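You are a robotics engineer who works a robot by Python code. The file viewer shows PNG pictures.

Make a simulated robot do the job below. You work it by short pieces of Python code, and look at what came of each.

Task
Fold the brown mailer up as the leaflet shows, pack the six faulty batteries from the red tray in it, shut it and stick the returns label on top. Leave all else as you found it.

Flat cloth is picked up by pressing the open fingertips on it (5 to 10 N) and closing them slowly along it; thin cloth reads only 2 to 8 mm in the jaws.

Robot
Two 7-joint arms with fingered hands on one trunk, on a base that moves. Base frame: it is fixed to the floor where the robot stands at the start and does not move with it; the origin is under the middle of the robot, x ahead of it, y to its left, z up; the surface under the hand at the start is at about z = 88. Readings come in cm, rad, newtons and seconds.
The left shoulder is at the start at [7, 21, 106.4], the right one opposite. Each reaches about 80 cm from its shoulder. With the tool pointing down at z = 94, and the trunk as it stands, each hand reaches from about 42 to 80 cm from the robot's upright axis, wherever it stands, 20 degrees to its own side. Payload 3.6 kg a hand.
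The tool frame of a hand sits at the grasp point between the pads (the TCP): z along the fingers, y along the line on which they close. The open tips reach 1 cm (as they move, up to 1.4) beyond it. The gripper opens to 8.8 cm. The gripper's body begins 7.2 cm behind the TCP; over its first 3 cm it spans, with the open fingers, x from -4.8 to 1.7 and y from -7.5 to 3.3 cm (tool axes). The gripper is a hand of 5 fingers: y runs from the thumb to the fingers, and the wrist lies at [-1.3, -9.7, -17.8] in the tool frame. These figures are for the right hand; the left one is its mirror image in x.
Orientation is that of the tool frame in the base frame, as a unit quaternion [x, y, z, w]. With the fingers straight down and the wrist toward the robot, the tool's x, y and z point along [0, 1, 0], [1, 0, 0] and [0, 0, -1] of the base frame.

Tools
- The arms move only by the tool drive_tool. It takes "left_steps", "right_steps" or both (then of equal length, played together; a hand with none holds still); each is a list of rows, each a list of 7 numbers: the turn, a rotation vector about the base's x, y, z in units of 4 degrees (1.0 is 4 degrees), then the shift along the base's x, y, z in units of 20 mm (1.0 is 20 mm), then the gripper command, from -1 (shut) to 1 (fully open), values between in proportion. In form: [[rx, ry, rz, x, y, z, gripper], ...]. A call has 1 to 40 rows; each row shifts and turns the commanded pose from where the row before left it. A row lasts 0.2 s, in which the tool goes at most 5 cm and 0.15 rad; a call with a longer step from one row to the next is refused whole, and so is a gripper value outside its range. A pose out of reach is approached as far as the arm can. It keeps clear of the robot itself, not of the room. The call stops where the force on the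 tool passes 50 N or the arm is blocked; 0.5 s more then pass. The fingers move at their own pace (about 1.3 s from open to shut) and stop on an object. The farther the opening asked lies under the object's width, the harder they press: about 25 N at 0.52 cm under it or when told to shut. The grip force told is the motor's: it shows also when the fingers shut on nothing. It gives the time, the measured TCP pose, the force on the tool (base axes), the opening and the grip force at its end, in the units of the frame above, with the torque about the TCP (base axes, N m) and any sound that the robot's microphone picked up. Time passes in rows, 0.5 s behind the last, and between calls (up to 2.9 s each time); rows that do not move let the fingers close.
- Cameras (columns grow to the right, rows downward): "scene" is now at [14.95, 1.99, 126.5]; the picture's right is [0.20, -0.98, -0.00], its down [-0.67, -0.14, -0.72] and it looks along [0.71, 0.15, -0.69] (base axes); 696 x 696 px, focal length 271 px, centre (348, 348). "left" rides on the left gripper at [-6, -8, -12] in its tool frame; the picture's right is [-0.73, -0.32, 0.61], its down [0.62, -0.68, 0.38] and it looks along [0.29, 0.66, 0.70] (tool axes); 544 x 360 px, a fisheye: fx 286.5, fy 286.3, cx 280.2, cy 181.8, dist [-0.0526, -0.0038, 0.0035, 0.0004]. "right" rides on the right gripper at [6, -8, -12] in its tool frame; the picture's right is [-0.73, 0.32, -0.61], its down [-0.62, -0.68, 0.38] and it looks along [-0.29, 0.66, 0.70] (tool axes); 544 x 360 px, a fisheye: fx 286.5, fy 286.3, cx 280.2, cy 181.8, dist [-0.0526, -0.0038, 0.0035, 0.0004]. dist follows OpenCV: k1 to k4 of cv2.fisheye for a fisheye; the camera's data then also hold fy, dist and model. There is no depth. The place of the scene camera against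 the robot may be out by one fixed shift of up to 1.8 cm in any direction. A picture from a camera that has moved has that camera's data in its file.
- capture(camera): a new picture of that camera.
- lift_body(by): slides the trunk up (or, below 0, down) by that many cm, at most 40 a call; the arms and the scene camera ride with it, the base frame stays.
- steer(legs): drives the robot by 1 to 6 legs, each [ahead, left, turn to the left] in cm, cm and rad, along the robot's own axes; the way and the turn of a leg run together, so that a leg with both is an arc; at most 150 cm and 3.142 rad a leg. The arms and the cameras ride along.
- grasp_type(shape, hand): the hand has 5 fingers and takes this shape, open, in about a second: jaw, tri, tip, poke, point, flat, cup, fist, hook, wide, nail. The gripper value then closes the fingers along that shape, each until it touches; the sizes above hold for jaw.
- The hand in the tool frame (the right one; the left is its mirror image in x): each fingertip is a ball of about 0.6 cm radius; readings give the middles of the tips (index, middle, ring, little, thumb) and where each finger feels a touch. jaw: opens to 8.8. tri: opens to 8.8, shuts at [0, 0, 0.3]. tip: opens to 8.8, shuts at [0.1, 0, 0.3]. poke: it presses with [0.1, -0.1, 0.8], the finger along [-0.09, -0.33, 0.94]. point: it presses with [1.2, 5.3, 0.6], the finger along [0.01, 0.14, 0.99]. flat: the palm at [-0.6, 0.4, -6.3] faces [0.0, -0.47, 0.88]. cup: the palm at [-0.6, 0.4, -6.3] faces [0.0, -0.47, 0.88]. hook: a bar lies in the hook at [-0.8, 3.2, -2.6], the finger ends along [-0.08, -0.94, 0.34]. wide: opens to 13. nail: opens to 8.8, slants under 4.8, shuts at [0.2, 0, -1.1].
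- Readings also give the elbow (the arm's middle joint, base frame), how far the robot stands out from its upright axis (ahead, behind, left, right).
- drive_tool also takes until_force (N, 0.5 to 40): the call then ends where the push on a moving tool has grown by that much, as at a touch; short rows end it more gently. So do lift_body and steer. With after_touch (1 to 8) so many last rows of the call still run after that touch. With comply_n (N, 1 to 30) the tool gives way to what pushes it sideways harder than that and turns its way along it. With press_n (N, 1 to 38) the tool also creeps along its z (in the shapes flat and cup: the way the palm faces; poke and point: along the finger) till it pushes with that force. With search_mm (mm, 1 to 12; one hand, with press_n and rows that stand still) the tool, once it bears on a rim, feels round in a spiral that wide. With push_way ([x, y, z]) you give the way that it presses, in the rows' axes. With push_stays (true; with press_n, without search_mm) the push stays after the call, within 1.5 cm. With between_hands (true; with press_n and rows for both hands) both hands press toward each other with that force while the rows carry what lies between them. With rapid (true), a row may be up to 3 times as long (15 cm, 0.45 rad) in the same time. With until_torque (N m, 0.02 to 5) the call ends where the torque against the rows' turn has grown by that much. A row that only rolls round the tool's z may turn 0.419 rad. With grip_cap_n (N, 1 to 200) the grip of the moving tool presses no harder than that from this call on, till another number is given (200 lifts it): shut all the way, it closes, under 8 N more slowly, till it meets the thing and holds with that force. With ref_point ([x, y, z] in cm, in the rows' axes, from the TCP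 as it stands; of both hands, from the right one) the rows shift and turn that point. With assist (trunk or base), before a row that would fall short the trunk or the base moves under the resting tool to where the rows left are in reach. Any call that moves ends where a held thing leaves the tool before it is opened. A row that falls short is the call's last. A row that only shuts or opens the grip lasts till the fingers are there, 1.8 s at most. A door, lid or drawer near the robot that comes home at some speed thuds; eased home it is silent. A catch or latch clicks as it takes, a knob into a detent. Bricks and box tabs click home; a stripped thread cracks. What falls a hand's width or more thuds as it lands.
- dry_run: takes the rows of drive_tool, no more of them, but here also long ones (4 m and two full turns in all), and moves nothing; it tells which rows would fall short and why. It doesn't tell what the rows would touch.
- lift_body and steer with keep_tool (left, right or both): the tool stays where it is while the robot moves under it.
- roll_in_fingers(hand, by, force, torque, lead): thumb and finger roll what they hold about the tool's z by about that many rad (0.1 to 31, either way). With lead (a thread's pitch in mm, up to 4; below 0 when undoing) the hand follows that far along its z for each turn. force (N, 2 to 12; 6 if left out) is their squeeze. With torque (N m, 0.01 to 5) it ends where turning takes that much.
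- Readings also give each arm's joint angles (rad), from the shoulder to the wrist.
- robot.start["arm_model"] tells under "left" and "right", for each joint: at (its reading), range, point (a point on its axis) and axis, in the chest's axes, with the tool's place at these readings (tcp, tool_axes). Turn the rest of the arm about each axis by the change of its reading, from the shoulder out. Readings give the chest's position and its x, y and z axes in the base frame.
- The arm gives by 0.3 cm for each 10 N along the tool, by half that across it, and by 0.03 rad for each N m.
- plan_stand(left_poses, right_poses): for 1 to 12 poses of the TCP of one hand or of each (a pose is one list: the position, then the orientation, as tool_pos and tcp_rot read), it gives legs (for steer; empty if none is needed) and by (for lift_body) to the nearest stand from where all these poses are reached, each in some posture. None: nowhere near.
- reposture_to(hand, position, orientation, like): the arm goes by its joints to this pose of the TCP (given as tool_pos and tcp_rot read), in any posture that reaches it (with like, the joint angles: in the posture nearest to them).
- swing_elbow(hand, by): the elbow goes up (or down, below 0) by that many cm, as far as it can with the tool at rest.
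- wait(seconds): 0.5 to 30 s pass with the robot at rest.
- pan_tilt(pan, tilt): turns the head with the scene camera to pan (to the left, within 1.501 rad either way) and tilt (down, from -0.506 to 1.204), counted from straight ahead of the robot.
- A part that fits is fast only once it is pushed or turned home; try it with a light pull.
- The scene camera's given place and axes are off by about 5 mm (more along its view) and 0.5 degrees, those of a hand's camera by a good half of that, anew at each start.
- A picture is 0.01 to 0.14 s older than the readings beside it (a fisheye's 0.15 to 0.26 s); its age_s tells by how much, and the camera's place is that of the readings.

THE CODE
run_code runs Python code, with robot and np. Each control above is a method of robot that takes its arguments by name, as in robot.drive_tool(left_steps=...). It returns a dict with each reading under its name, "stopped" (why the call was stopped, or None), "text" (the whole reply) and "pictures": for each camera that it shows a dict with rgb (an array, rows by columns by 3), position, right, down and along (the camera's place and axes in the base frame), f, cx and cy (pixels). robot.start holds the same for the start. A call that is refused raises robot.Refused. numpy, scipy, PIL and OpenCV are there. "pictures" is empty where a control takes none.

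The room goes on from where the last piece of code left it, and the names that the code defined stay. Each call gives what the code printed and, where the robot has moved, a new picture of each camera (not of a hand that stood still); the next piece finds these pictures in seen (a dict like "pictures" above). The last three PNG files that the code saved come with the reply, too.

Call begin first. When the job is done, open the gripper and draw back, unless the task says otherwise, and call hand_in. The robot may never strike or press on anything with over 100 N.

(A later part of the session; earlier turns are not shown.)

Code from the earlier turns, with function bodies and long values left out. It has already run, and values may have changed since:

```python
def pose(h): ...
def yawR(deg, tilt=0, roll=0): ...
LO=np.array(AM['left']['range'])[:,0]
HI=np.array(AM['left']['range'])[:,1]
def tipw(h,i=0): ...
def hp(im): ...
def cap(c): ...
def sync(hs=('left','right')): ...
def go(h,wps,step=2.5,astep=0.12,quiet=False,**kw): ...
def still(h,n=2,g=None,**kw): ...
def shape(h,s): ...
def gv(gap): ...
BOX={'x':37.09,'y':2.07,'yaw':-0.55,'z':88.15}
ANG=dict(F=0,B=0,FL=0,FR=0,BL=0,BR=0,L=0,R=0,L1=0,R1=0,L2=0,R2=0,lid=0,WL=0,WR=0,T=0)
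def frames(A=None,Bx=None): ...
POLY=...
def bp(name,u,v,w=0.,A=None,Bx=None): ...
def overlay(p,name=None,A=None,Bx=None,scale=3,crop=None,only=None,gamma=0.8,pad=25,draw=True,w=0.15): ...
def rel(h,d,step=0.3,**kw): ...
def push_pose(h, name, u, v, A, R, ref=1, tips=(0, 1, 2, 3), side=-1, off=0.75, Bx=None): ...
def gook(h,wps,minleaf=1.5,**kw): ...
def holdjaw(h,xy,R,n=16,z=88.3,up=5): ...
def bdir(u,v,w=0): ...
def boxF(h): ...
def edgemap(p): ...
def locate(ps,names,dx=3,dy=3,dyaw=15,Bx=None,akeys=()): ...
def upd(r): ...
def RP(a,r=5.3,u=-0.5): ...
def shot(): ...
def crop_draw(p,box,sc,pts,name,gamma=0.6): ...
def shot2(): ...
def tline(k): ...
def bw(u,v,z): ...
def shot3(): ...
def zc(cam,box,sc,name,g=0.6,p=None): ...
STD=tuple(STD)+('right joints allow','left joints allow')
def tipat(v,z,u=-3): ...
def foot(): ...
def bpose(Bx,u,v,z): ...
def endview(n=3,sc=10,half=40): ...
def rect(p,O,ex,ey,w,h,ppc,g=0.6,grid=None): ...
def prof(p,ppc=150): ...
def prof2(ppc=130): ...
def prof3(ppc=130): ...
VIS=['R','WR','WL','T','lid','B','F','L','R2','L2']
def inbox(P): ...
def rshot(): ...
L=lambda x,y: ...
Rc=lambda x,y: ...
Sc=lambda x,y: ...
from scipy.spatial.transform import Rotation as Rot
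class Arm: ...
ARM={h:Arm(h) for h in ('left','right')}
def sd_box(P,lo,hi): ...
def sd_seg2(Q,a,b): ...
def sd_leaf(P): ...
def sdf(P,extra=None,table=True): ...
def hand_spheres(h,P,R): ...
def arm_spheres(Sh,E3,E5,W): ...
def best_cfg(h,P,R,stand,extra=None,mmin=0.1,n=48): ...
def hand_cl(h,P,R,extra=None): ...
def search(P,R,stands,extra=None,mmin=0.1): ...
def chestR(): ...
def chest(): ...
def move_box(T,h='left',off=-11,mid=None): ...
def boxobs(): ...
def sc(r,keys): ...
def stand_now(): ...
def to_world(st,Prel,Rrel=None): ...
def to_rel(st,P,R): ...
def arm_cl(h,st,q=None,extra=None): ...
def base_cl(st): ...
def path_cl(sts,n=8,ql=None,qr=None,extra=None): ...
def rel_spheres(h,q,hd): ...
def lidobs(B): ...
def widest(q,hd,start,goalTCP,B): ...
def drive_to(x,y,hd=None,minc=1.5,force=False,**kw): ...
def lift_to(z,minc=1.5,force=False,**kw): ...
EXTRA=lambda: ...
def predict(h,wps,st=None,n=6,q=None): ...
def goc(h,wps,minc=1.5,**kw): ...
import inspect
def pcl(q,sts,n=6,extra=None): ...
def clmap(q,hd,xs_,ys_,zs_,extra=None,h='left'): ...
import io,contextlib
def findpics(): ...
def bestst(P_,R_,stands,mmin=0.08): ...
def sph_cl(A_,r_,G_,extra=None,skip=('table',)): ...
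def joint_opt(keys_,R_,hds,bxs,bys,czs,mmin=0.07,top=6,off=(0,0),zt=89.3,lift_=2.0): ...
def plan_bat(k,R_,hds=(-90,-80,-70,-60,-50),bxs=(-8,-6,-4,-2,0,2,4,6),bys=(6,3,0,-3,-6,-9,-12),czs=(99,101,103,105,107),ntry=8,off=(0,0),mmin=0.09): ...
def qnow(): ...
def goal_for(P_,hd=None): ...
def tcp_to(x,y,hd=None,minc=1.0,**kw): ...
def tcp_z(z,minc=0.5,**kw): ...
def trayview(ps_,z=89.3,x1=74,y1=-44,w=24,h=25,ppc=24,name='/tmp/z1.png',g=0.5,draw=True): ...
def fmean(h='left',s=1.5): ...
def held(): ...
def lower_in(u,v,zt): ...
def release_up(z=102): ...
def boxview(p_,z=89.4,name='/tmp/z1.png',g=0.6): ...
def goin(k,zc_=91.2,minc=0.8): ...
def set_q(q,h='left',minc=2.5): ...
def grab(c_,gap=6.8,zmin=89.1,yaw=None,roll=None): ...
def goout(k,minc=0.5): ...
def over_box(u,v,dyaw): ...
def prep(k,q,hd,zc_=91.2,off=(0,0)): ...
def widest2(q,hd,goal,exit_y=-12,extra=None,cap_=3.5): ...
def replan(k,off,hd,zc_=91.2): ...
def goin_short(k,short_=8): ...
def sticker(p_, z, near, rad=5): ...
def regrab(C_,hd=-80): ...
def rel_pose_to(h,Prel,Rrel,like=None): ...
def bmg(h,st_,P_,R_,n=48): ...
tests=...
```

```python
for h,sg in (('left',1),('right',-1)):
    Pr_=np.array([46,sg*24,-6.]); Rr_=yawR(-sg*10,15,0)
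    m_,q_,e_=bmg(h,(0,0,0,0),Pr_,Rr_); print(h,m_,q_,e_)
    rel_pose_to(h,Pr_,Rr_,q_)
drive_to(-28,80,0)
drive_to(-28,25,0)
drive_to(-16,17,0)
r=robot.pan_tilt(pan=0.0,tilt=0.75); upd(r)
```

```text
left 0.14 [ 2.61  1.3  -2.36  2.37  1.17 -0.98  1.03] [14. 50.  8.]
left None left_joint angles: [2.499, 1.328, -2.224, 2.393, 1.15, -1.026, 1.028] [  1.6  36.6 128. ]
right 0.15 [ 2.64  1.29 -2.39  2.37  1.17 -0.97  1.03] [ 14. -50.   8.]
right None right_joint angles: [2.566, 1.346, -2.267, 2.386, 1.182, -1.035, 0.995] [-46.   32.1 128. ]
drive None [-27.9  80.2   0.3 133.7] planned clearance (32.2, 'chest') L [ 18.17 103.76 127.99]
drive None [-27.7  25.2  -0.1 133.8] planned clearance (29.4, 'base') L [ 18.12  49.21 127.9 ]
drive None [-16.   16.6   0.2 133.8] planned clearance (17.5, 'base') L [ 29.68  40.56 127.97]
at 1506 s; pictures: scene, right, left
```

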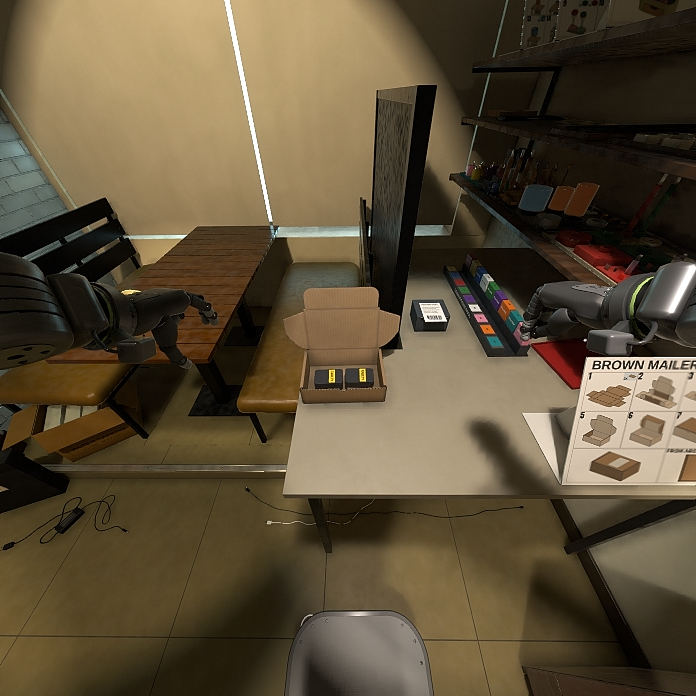

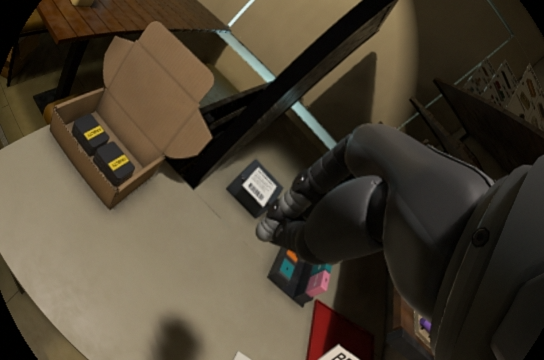

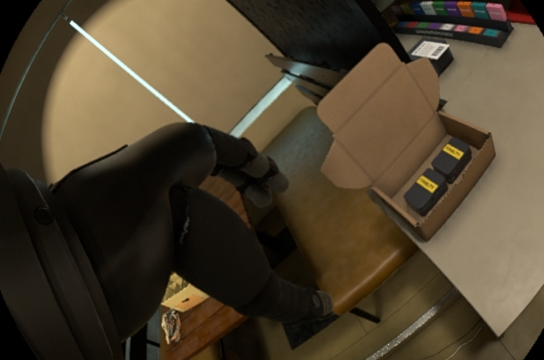

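```python
ps=cap('scene'); pl=cap('left'); pr=cap('right'); locate([ps,pl,pr],VIS,dx=1.5,dy=1.5,dyaw=4); print(BOX)
lift_to(125)
drive_to(-10,17,0)
R0=yawR(BOX['yaw'],0,0)
gook('left',[(np.array([40,28,112.]),yawR(0,8,0),gv(3.6)),(bw(-7.6,0,101),R0,gv(3.6))],step=2.5)
gook('left',[(bw(-7.6,0,92.9),R0,gv(3.6))],step=1.0,until_force=5)
still('left',5,-1,grip_cap_n=16)
Tg=dict(BOX); Tg.update(x=45.5,y=17.5,yaw=0)
gook('left',[(bpose(Tg,-7.6,0,92.9),yawR(0,0,0),-1)],step=0.6)
pl=cap('left')
```

```text
grid (np.float32(1.6351528), {'x': 53.9, 'y': 20.35, 'yaw': 1.3})
fit {'x': 54.12, 'y': 20.44, 'yaw': 0.63} {} 2.959
{'x': 54.12, 'y': 20.44, 'yaw': 0.63, 'z': 88.15}
lift None [-16.   16.6   0.2 125. ] (21.0, 'leaf') L [ 29.87  40.39 119.14]
drive None [-10.5  17.3  -0.1 125. ] planned clearance (11.5, 'base') L [ 35.6   40.82 119.31]
  L [ 46.81  20.44 101.01] err [0.29 0.08 0.01] 0.00 F [-0.1, 0.5, 0.8] gap 3.57 gf 0.1 mg 0.39 
  L [46.72 20.44 92.89] err [ 0.2   0.08 -0.01] 0.00 F [-0.2, 0.2, 0.2] gap 3.57 gf 0.1 mg 0.38 
  L [46.81 20.34 92.71] err [ 0.29 -0.02 -0.19] 0.00 F [-0.5, -0.1, -0.1] gap 0.0 gf 16.0 mg 0.38 ('touch', [[-0.79, -0.18, 0.37], [0.82, -0.24, 0.32], None, None, [0.02, -0.55, 0.32]])
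  L [38.17 17.58 92.77] err [ 0.27  0.08 -0.13] 0.01 F [2.9, 0.7, 1.3] gap 0.0 gf 15.7 mg 0.23 ('touch', [[-0.99, -0.11, 0.46], [0.67, -0.16, 0.34], None, None, [-0.11, -0.46, 0.27]])
at 1523 s; pictures: scene, right, left
```

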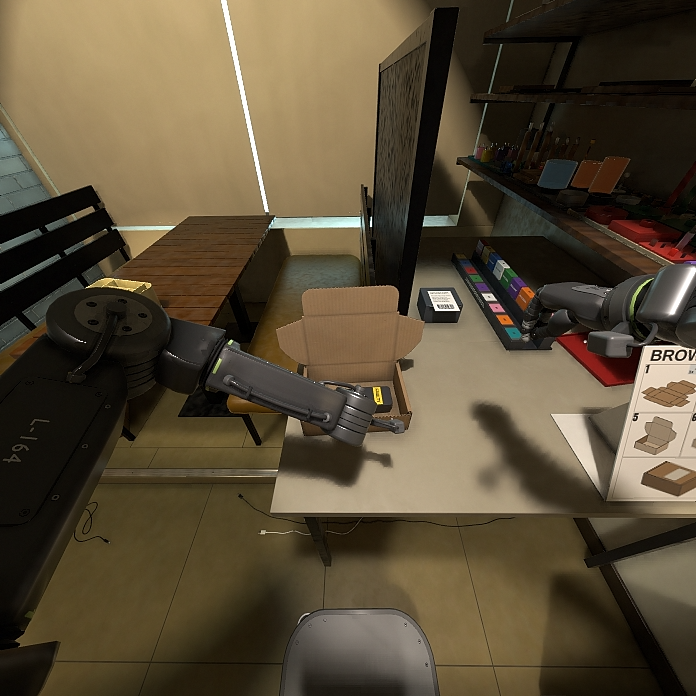

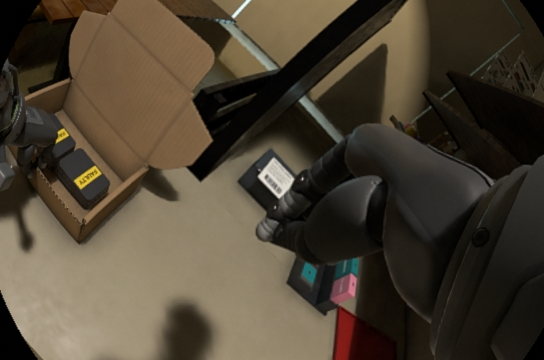

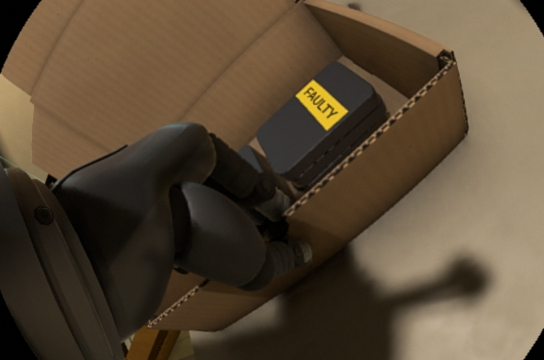

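```python
rel('left',(0.3,0,0),0.3)
still('left',4,gv(3.4))
rel('left',(0,0,10),1.5)
go('left',[(np.array([40,27,108.]),yawR(0,0,0),gv(3.4))],step=2)
BOX.update(Tg)
ps=cap('scene'); pl=cap('left'); pr=cap('right'); locate([ps,pl,pr],VIS,dx=2,dy=2,dyaw=10,akeys=('F','B','lid')); print(BOX,ANG)
boxview(pl,z=91.9); overlay(pr,'/tmp/z2.png',scale=3)
```

```text
L [38.28 17.56 92.78] err [ 0.08  0.06 -0.12] 0.00 F [-2.8, -0.3, -0.5] gap 0.0 gf 16.3 mg 0.24 ('touch', [[-0.96, -0.22, 0.35], [0.55, -0.31, 0.35], None, None, [-0.11, -0.63, 0.13]])
  L [38.37 17.49 92.84] err [ 0.17 -0.01 -0.06] 0.00 F [-0.2, 0.2, -0.1] gap 3.47 gf 0.0 mg 0.25 
  L [ 38.49  17.64 102.76] err [ 0.29  0.14 -0.14] 0.00 F [0.9, -0.2, 0.7] gap 3.47 gf 0.0 mg 0.19 
  L [ 40.41  27.06 107.94] err [ 0.41  0.06 -0.06] 0.00 F [-0.5, 0.0, 0.3] gap 3.47 gf 0.0 mg 0.26 
grid (np.float32(1.2052642), {'x': 45.5, 'y': 18.0, 'yaw': 3.5})
fit {'x': 45.65, 'y': 17.93, 'yaw': 3.76} {'F': 83.0, 'B': 85.1, 'lid': -1.6} 2.65
{'x': 45.65, 'y': 17.93, 'yaw': 3.76, 'z': 88.15} {'F': 83.0, 'B': 85.1, 'FL': 92, 'FR': 92, 'BL': 92, 'BR': 94, 'L': 89, 'R': 89, 'L1': 92, 'R1': 92, 'L2': 88, 'R2': 88, 'lid': -1.6, 'WL': 0, 'WR': 0, 'T': 0}
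/tmp/z2.png crop (0, 0, 544, 360) scale 3
at 1530 s; pictures: scene, left, z1.png, z2.png
```

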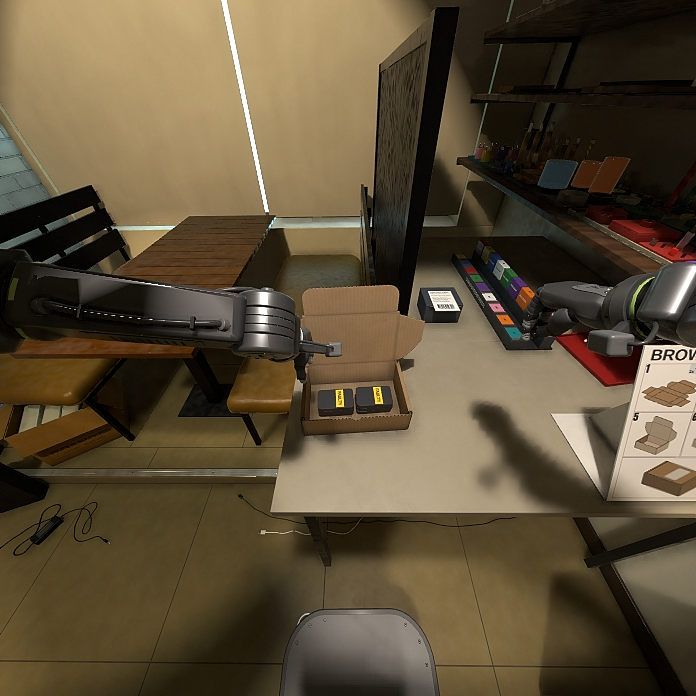

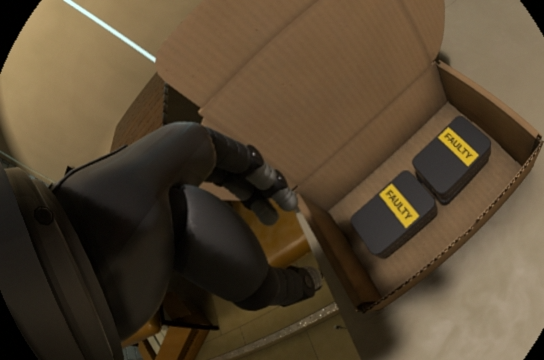

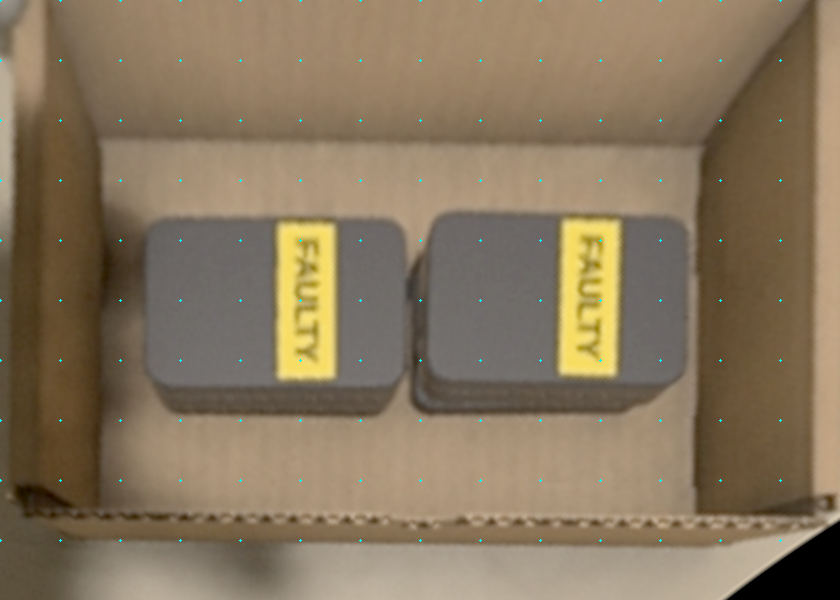

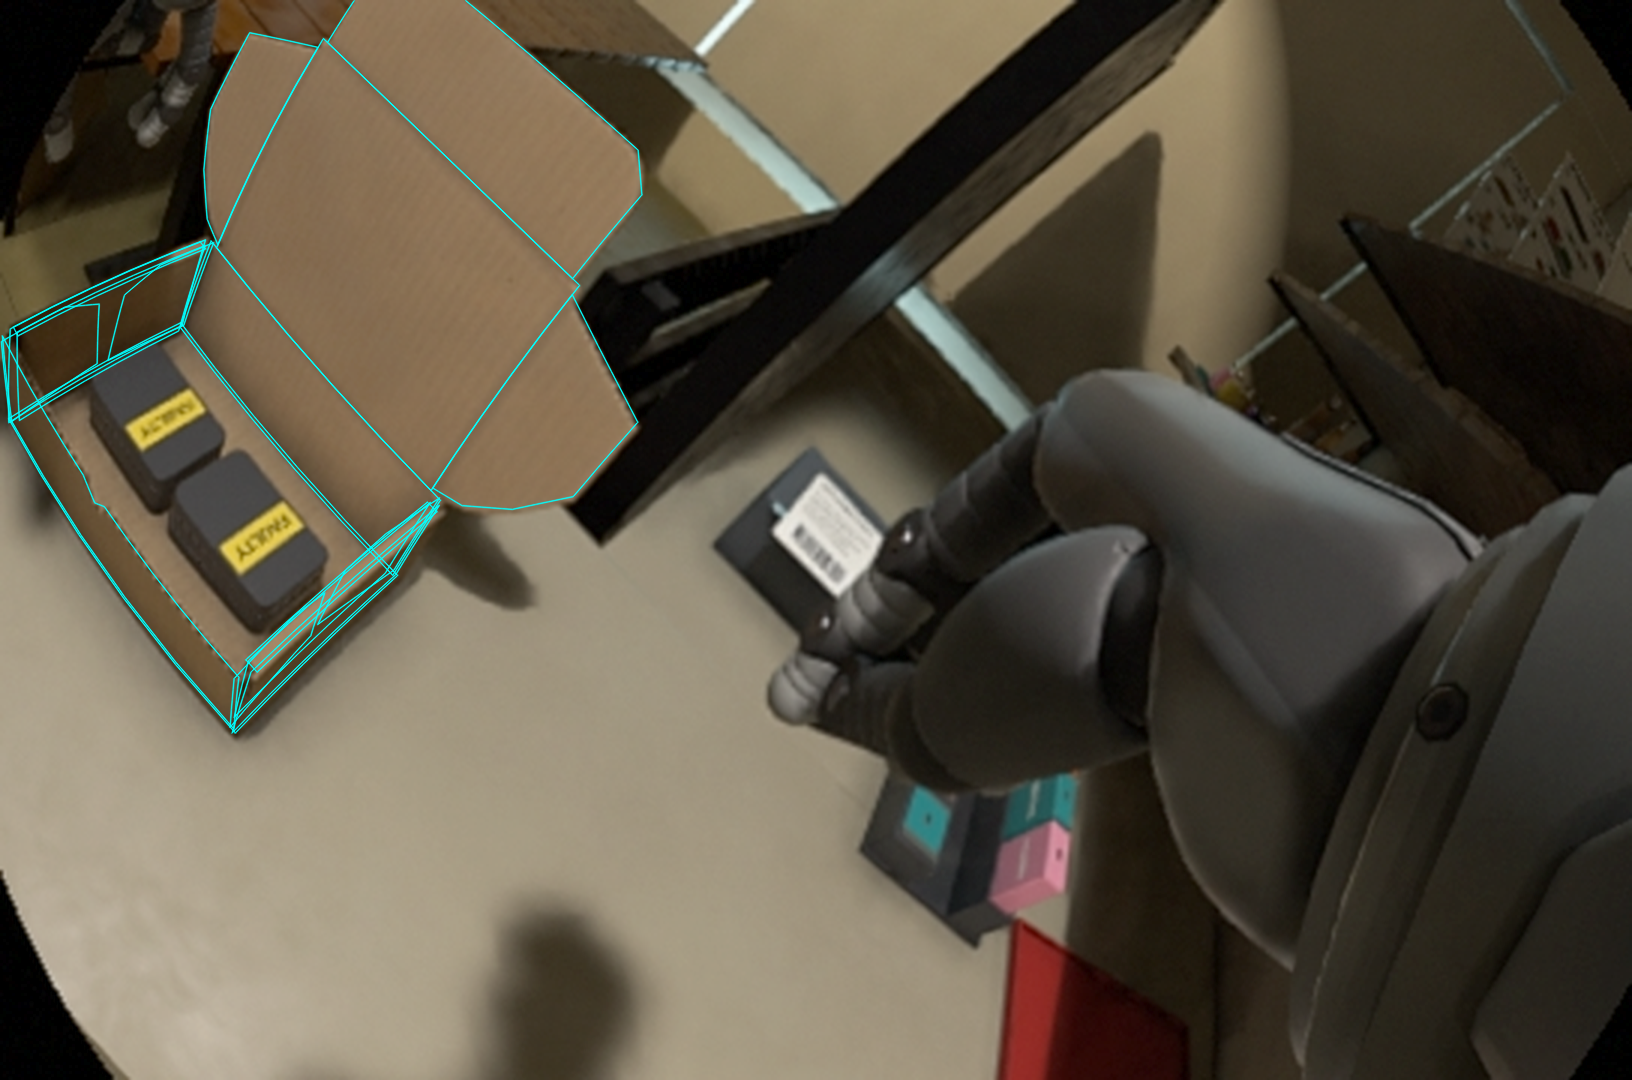

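```python
shape('right','poke'); print(tline('right_fingertips'),tline('right_finger_gap'))
shape('left','jaw'); still('left',6,-1,grip_cap_n=25)
RPu=yawR(50,30,15); print(RPu.as_matrix().round(2), RPu.apply([-0.09,-0.33,0.94]).round(2))
print(goc('right',[(np.array([48,-5,113.]),yawR(30,25,10),-1),(np.array([55,-4,108.]),RPu,-1)],minc=2))
print(tline('right_fingertips'),tline('right_elbow'),tline('right_joint angles'))
ps=cap('scene'); zc('scene',(280,230,560,450),4,'/tmp/z1.png',p=ps)
```

```text
right_fingertips: [[0.28, -0.4, 0.13], [-0.68, -0.27, -3.81], [-2.05, -0.58, -4.11], [-3.18, -0.77, -4.52], [1.33, 0.46, -3.11]] right_finger_gap: 0.0
  L [ 40.44  27.04 107.93] err [ 0.44  0.04 -0.07] 0.00 F [0.0, 0.1, -0.6] gap 0.0 gf 24.8 mg 0.26 
[[-0.82  0.56  0.11]
 [ 0.52  0.66  0.54]
 [ 0.22  0.5  -0.84]] [-0.    0.24 -0.97]
  R [ 55.01  -3.98 108.1 ] err [0.01 0.02 0.1 ] 0.01 F [1.0, -0.5, 0.4] gap 0.0 gf 0.1 mg 0.26 
   planned ((2.6, 'leaf'), 0.22, [20.0, -23.0, 121.0]) now (2.6, 'leaf') elbow [19.62, -24.42, 120.57]
{'stopped': None, 'text': "clock: 1539.6\nleft_tool_pos: [40.36, 27.05, 107.98]\nleft_tcp_rot: [0.706, 0.708, 0.0, 0.001]\nleft_wrist_force: [0.2, -0.1, 0.8]\nleft_wrist_torque: [0.0, 0.02, -0.02]\nleft_finger_gap: 0.0\nleft_grip_force: 24.8\nleft_shape: jaw\nleft_fingertips: [[-0.51, -0.27, 0.22], [1.13, 0.05, 0.23], [2.26, 0.2, 0.1], [3.65, 0.38, -1.0], [0.17, 0.7, -0.34]]\nleft_joint angles: [2.051, 0.635, -2.07, 2.101, 1.115, -1.143, 1.606]\nleft_elbow: [20.48, 54.61, 135.45]\nright_tool_pos: [55.01, -3.98, 108.1]\nright_tcp_rot: [0.297, 0.912, 0.282, -0.032]\nright_wrist_force: [1.0, -0.5, 0.4]\nright_wrist_torque: [0.01, -0.04, -0.01]\nright_finger_gap: 0.0\nright_grip_force: 0.1\nright_shape: poke\nright_fingertips: [[0.19, 0.1, 0.25], [-0.8, -0.28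, -3.85], [-2.09, -0.6, -4.63], [-3.13, -0.73, -5.2], [0.53, -0.21, -3.46]]\nright_joint angles: [1.379, 0.824, -1.44, 1.059, 2.602, -0.894, -1.107]\nright_elbow: [19.62, -24.42, 120.57]\nright joints allow a turn about the tool's z of: [1.047, -0.349]\ntrunk travel left (down, up): [-78.6, 15.4]\nrobot x, y, heading: [-10.51, 17.3, -0.002]\nstands out: [69.7, 26.7, 44.3, 48.2]\nchest position: [-9.79, 17.16, 124.53]\nchest axes: [[1.0, -0.0001, -0.0028], [0.0001, 1.0, 0.0007], [0.0028, -0.0007, 1.0]]\nhead pan, tilt: [0.0, 0.75]", 'clock': 1539.6, 'left_tool_pos': [40.36, 27.05, 107.98], 'left_tcp_rot': [0.706, 0.708, 0.0, 0.001], 'left_wrist_force': [0.2, -0.1, 0.8], 'left_wrist_torque': [0.0, 0.02, -0.02], 'left_finger_gap': 0.0, 'left_grip_force': 24.8, 'left_shape': 'jaw', 'left_fingertips': [[-0.51, -0.27, 0.22], [1.13, 0.05, 0.23], [2.26, 0.2, 0.1], [3.65, 0.38, -1.0], [0.17, 0.7, -0.34]], 'left_joint angles': [2.051, 0.635, -2.07, 2.101, 1.115, -1.143, 1.606], 'left_elbow': [20.48, 54.61, 135.45], 'right_tool_pos': [55.01, -3.98, 108.1], 'right_tcp_rot': [0.297, 0.912, 0.282, -0.032], 'right_wrist_force': [1.0, -0.5, 0.4], 'right_wrist_torque': [0.01, -0.04, -0.01], 'right_finger_gap': 0.0, 'right_grip_force': 0.1, 'right_shape': 'poke', 'right_fingertips': [[0.19, 0.1, 0.25], [-0.8, -0.28, -3.85], [-2.09, -0.6, -4.63], [-3.13, -0.73, -5.2], [0.53, -0.21, -3.46]], 'right_joint angles': [1.379, 0.824, -1.44, 1.059, 2.602, -0.894, -1.107], 'right_elbow': [19.62, -24.42, 120.57], "right joints allow a turn about the tool's z of": [1.047, -0.349], 'trunk travel left (down, up)': [-78.6, 15.4], 'robot x, y, heading': [-10.51, 17.3, -0.002], 'stands out': [69.7, 26.7, 44.3, 48.2], 'chest position': [-9.79, 17.16, 124.53], 'chest axes': [[1.0, -0.0001, -0.0028], [0.0001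, 1.0, 0.0007], [0.0028, -0.0007, 1.0]], 'head pan, tilt': [0.0, 0.75], 'pictures': {}}
right_fingertips: [[0.19, 0.1, 0.25], [-0.8, -0.28, -3.85], [-2.09, -0.6, -4.63], [-3.13, -0.73, -5.2], [0.53, -0.21, -3.46]] right_elbow: [19.62, -24.42, 120.57] right_joint angles: [1.379, 0.824, -1.44, 1.059, 2.602, -0.894, -1.107]
at 1540 s; pictures: scene, right, left, z1.png
```

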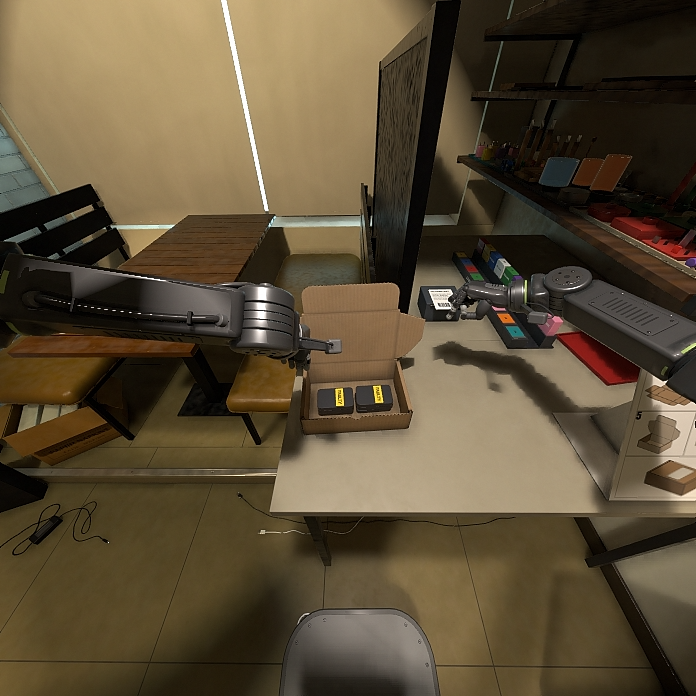

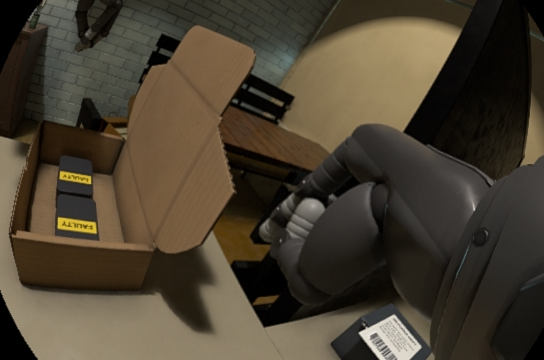

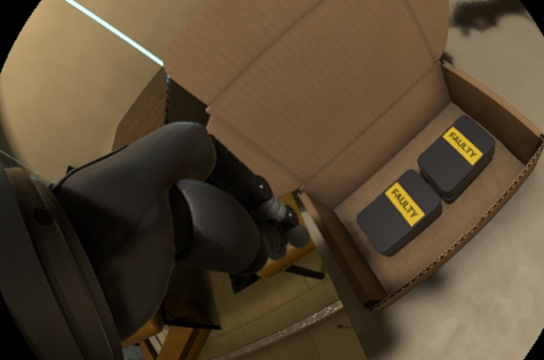

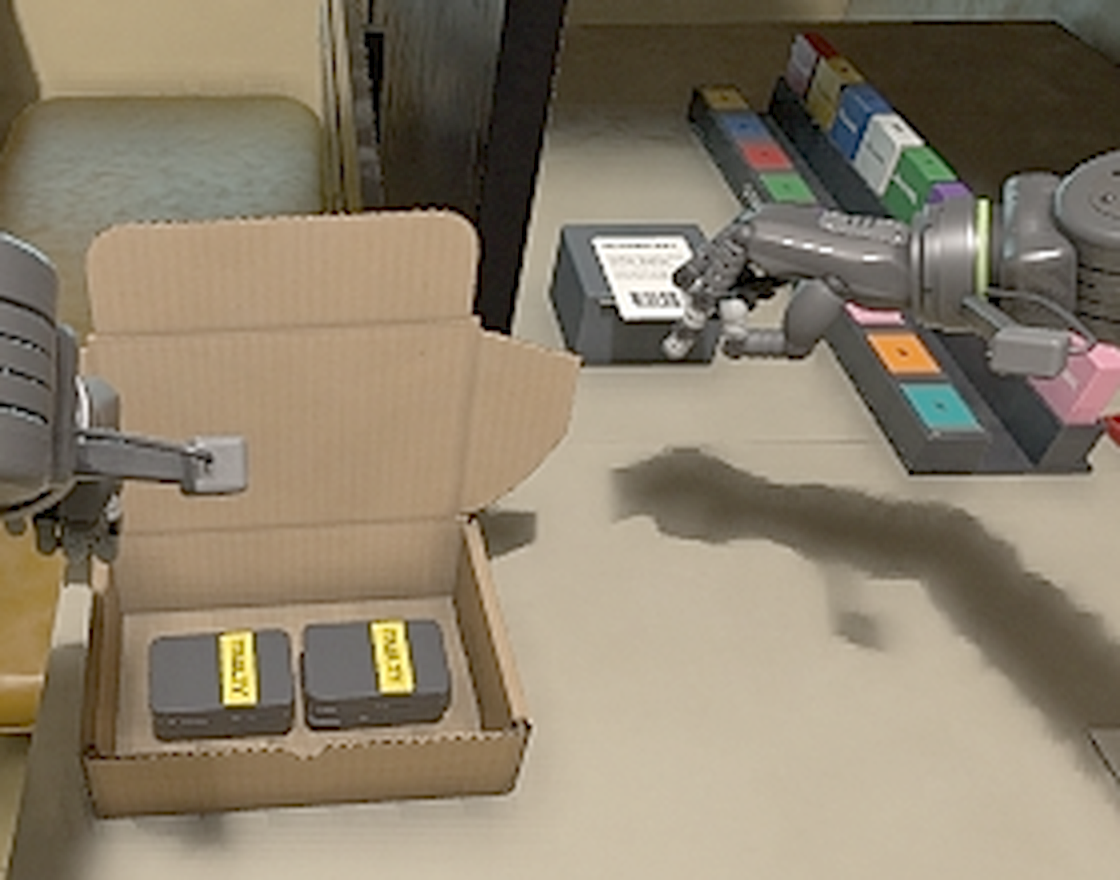

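```python
r=robot.lift_body(by=5,keep_tool='both'); upd(r); sync()
shape('right','point'); still('right',3,-1); print(tline('right_fingertips'),tline('right_elbow'),stand_now())
def RF(h,f,yhead):
    # tool rotation with the stretched index along f (box frame) and tool y heading about yhead
    sg=1 if h=='right' else -1
    fb=np.array(f,float); fb/=np.linalg.norm(fb); yb=np.array([np.cos(np.radians(yhead)),np.sin(np.radians(yhead)),0])
    R_,_=Rot.align_vectors([fb,yb],[np.array([0.01*sg,0.14,0.99]),[0,1,0]],weights=[np.inf,1])
    return Rot.from_euler('z',BOX['yaw'],degrees=True)*R_
RW=RF('right',(-0.12,0.45,-0.88),52); print(RW.as_matrix().round(2))
ps=cap('scene'); pl=cap('left'); pr=cap('right'); locate([ps,pl,pr],VIS,dx=1,dy=1,dyaw=3,akeys=('F','B','lid')); print(BOX)
overlay(pr,'/tmp/z2.png',scale=2)
import dis
buf=io.StringIO()
with contextlib.redirect_stdout(buf): dis.dis(holdjaw)
toks=[l.split('(',1)[1].rsplit(')',1)[0] if '(' in l else '' for l in buf.getvalue().splitlines() if l.strip() and any(k in l for k in ('LOAD_','STORE_','BINARY_OP','KW_NAMES'))]
print(' '.join(toks))
```

```text
R [ 55.12  -3.87 108.  ] err [-0.1   0.07  0.12] 0.00 F [-0.1, 0.0, -0.8] gap 8.08 gf 0.0 mg 0.23 
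right_fingertips: [[1.17, 5.23, 0.03], [-0.79, -0.59, -4.79], [-2.1, -0.8, -5.26], [-3.13, -0.77, -5.57], [1.51, 2.63, -2.21]] right_elbow: [19.76, -23.44, 122.98] (-10.51, 17.3, np.float64(-0.11459155902616465), 129.12)
[[-0.76  0.6  -0.23]
 [ 0.52  0.79  0.33]
 [ 0.38  0.13 -0.92]]
grid (np.float32(1.267967), {'x': 45.65, 'y': 17.43, 'yaw': 3.76})
fit {'x': 45.75, 'y': 17.53, 'yaw': 3.63} {'F': 82.3, 'B': 87.1, 'lid': -1.9} 2.696
{'x': 45.75, 'y': 17.53, 'yaw': 3.63, 'z': 88.15}
/tmp/z2.png crop (0, 0, 544, 360) scale 2
gook + NULL h, xy 0 xy 1 z, up + R True ('quiet',) gook + NULL h, xy 0 xy 1 z 1.3 + R True 1.5 ('quiet', 'step') still + NULL h 6 n True (0, 0, -1) ('press_n', 'push_stays', 'push_way')
at 1550 s; pictures: scene, right, z2.png
```

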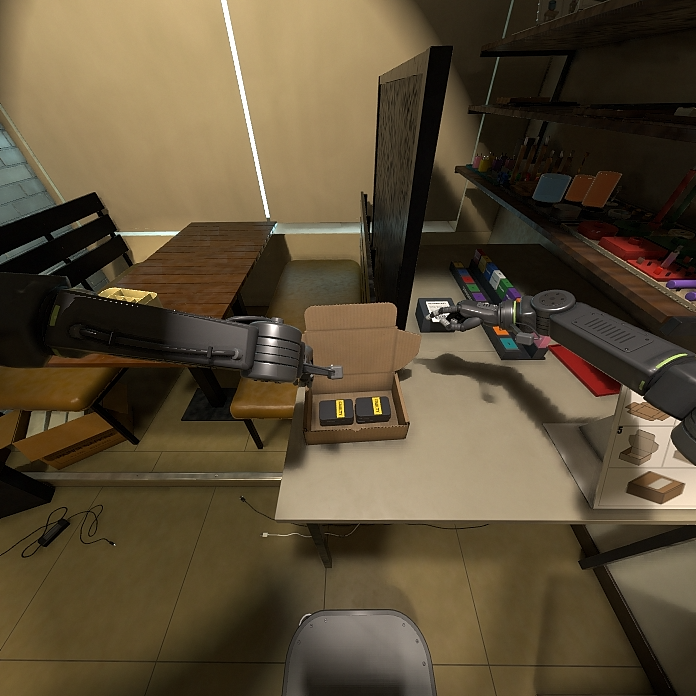

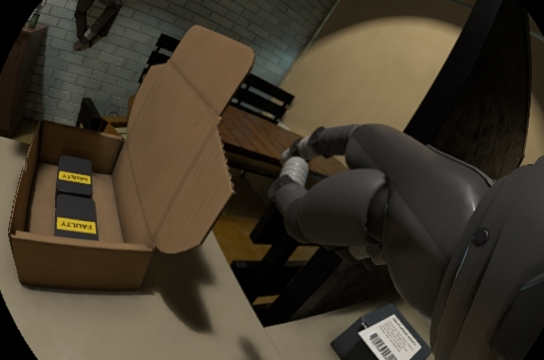

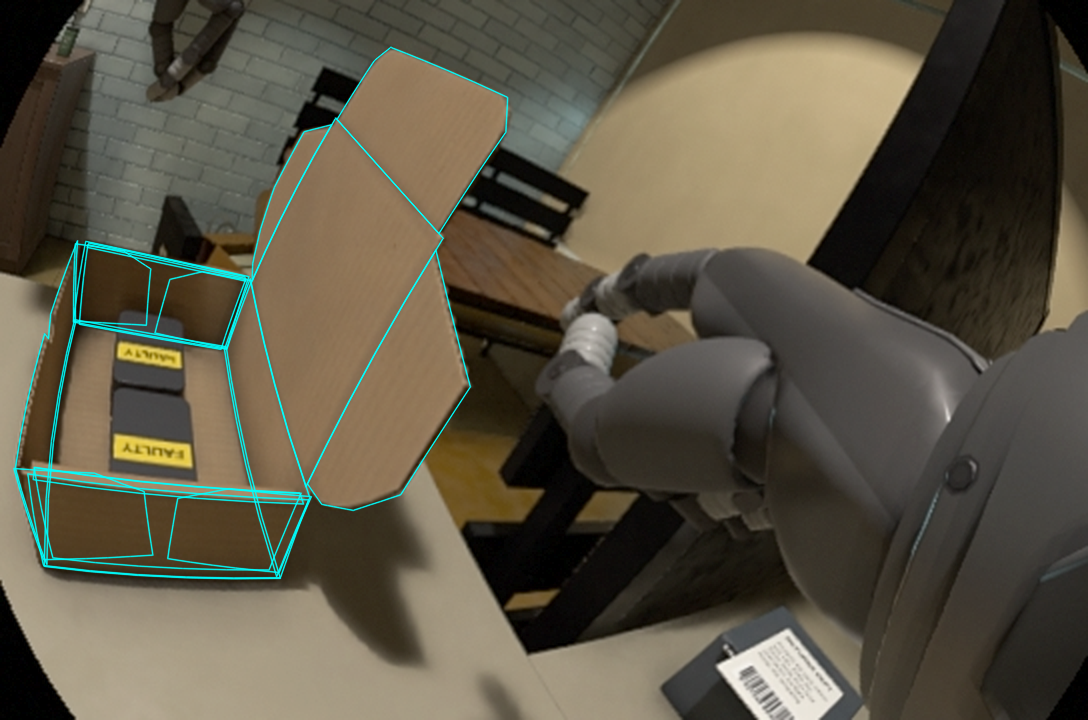

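```python
still('right',6,1); print(tline('right_fingertips'))
IDX={'right':np.array([1.17,5.23,0.03]),'left':np.array([-1.17,5.23,0.03])}
def wing_tip(side,phi,r_=4.8,h_=7.5,w=-0.75,fw=0.0):
    nm='WR' if side=='right' else 'WL'; sg=-1 if side=='right' else 1
    A_=dict(ANG); A_[nm]=phi
    return bp(nm,14.475+h_,sg*(10.77+r_),w,A_)+bdir(-fw,0,0)
def tcp_of(h,T_,R_): return T_-R_.apply(IDX[h])
RH=yawR(BOX['yaw']-5,0,0)
gook('left',[(bw(0,4.3,101),RH,-1)],step=2)
holdjaw('left',bw(0,4.3,0)[:2],RH,n=14,z=91.9,up=4)
T0=wing_tip('right',0,w=-2.2); print(T0)
_=goc('right',[(tcp_of('right',T0+[1,-5,2],RW),RW,1),(tcp_of('right',T0,RW),RW,1)],minc=-3,step=1.5)
print(tipw('right',0),tline('right_elbow'))
```

```text
R [ 55.12  -3.86 108.01] err [-0.1   0.08  0.13] 0.00 F [0.0, 0.2, 0.2] gap 8.08 gf 0.1 mg 0.23 
right_fingertips: [[1.17, 5.23, 0.03], [-0.79, -0.59, -4.79], [-2.1, -0.8, -5.26], [-3.13, -0.77, -5.57], [1.51, 2.63, -2.21]]
  L [ 45.48  21.72 100.96] err [ 0.   -0.1  -0.04] 0.00 F [0.2, 0.6, 0.8] gap 0.0 gf 25.2 mg 0.40 
  L [45.64 21.71 92.6 ] err [0. 0. 0.] 0.00 F [1.1, 1.8, 15.3] gap 0.0 gf 24.6 mg 0.42 ('touch', [[-0.31, -0.1, 0.07], None, [2.17, 0.15, 0.74], None, None])
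[ 57.32   2.66 102.48]
Traceback (most recent call last):
  File "code237", line 12, in <module>
    _=goc('right',[(tcp_of('right',T0+[1,-5,2],RW),RW,1),(tcp_of('right',T0,RW),RW,1)],minc=-3,step=1.5)
  File "code158", line 18, in goc
    if min(x[0][0] for x in o)<minc or min(x[1] for x in o)<0.01: raise RuntimeError(f'arm move not run {o}')
                                                                  ^^^^^^^^^^^^^^^^^^^^^^^^^^^^^^^^^^^^^^^^^^^
RuntimeError: arm move not run [((-99, 'reach'), 0.26, [23.0, -18.0, 124.0]), ((-99, 'reach'), 9.0, [23.0, -18.0, 124.0])]
at 1556 s; pictures: scene, left
```

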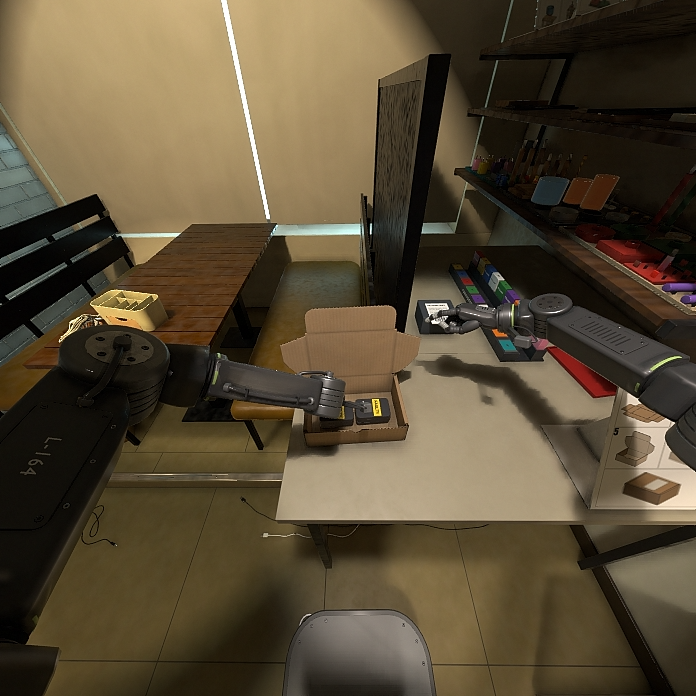

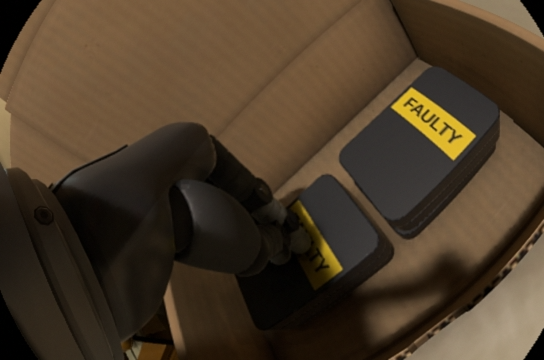

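```python
rel('left',(0,0,3),1)
r=robot.steer(legs=[[6,1,0]],keep_tool='both'); upd(r); sync(); print(r['stopped'],stand_now(),base_cl(stand_now()),tline('right_elbow'),tline('left_joint angles'))
print(predict('right',[(tcp_of('right',T0+[1,-5,2],RW),RW,1),(tcp_of('right',T0,RW),RW,1)]+[(tcp_of('right',wing_tip('right',a),RW),RW,1) for a in (30,60,90,120)]))
```

```text
L [45.53 21.61 94.92] err [-0.11 -0.1  -0.68] 0.01 F [-0.2, 0.4, 0.1] gap 0.0 gf 24.7 mg 0.44 
None (-4.29, 18.41, np.float64(-0.057295779513082325), 130.21) (5.8, 13.3) right_elbow: [20.44, -27.07, 124.05] left_joint angles: [1.567, 0.361, -2.15, 1.866, 0.644, -1.119, 1.902]
[((2.2, 'wing'), 0.23, [27.0, -21.0, 125.0]), ((0.5, 'wing'), 0.27, [27.0, -21.0, 124.0]), ((-1.2, 'wing'), 0.39, [24.0, -24.0, 126.0]), ((-2.2, 'wing'), 0.39, [23.0, -25.0, 127.0]), ((-2.5, 'wing'), 0.39, [23.0, -25.0, 128.0]), ((-1.9, 'wing'), 0.39, [24.0, -24.0, 128.0])]
at 1560 s; pictures: scene, left
```

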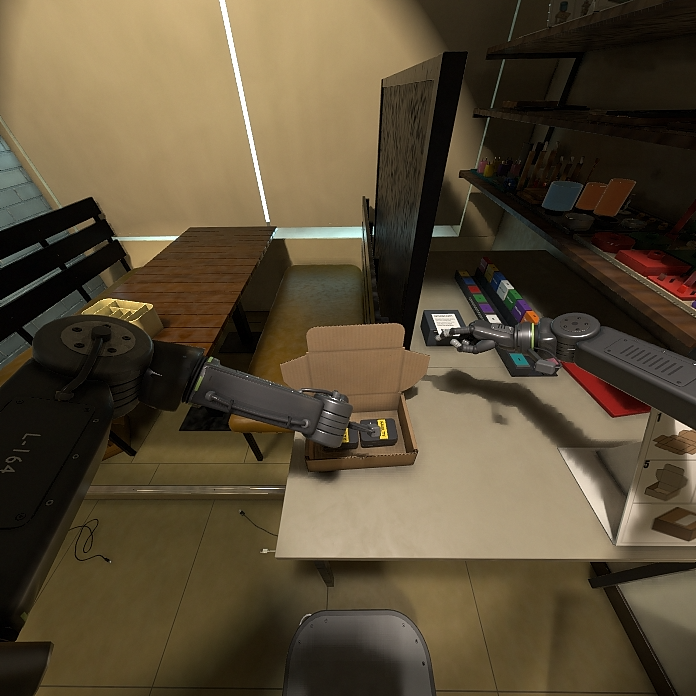

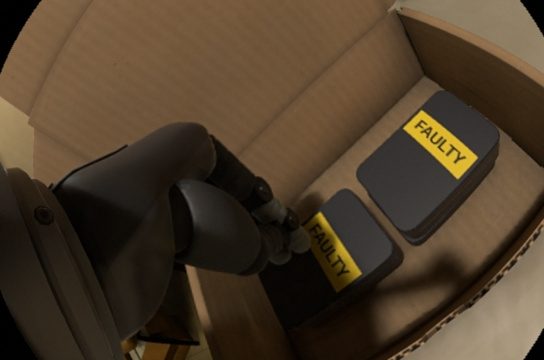

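```python
holdjaw('left',bw(0,4.3,0)[:2],RH,n=14,z=91.9,up=3)
_=goc('right',[(tcp_of('right',T0+[1,-5,2],RW),RW,1),(tcp_of('right',T0,RW),RW,1)],minc=-3,step=1.5,until_force=5)
print(tipw('right',0),tline('right_elbow'))
def snap(name='/tmp/z1.png',box=(270,270,510,490)):
    global ps; ps=cap('scene'); zc('scene',box,4,name,p=ps)
snap()
```

```text
L [45.48 21.93 92.6 ] err [0. 0. 0.] 0.00 F [0.1, 1.3, 13.8] gap 0.0 gf 25.0 mg 0.31 ('touch', [[-0.26, -0.25, -0.03], None, [2.09, 0.1, 0.73], None, None])
  R [ 55.03  -2.11 101.25] err [-0.03 -0.04 -0.12] 0.00 F [-0.7, -0.5, -0.6] gap 8.08 gf 0.0 mg 0.40 
   planned ((0.5, 'wing'), 0.27, [27.0, -21.0, 124.0]) now (-0.1, 'wing') elbow [26.04, -21.77, 122.62]
[ 57.26   2.62 102.41] right_elbow: [26.04, -21.77, 122.62]
at 1568 s; pictures: scene, right, left, z1.png
```

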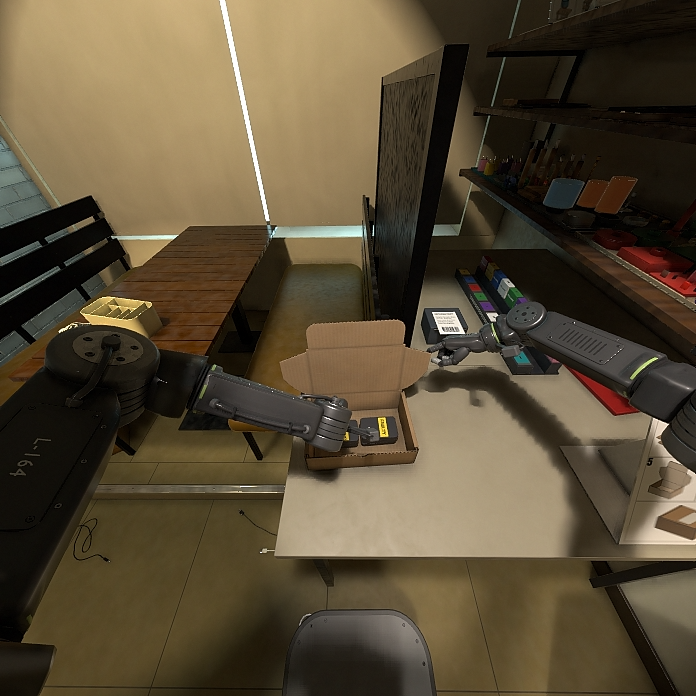

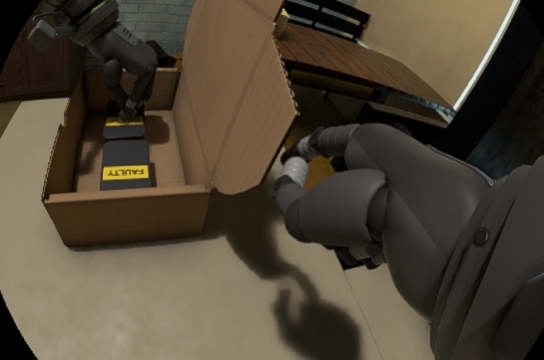

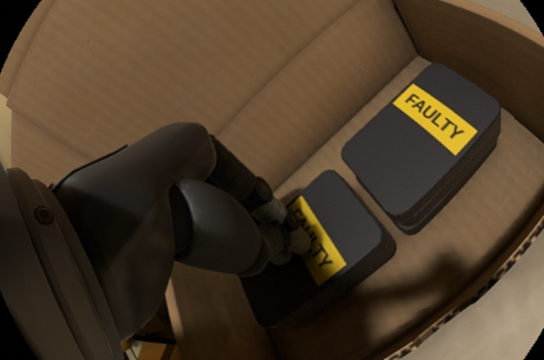

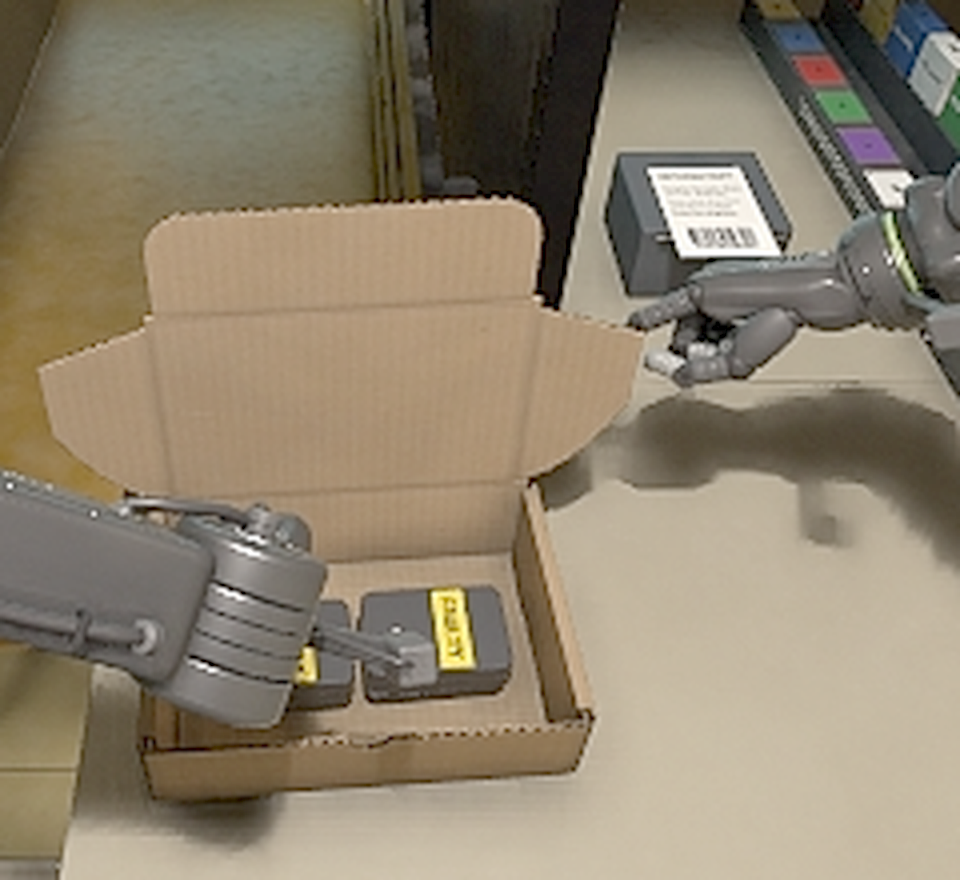

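```python
def wing_arc(side,R_,phis,r_=4.7,h_=7.3,step=0.5,**kw):
    wp=[]
    for a in phis:
        fw=1.3*np.sin(np.radians(np.clip(a,0,90)*2))**0.8 if 0<a<90 else 0
        wp.append((tcp_of(side,wing_tip(side,a,r_,h_,fw=fw),R_),R_,1))
    return go(side,wp,step=step,**kw)
_=wing_arc('right',RW,[0,10,20,30,40,50],until_force=8)
snap(); pr=cap('right'); pl=cap('left')
A0=dict(ANG); B0=dict(BOX)
```

```text
R [ 48.38  -1.36 101.35] err [-0.02 -0.07 -0.26] 0.01 F [2.9, -1.9, -0.8] gap 8.08 gf 0.0 mg 0.58 ('touch', [[1.32, 5.36, 0.31], None, None, None, None])
at 1572 s; pictures: scene, right, z1.png
```

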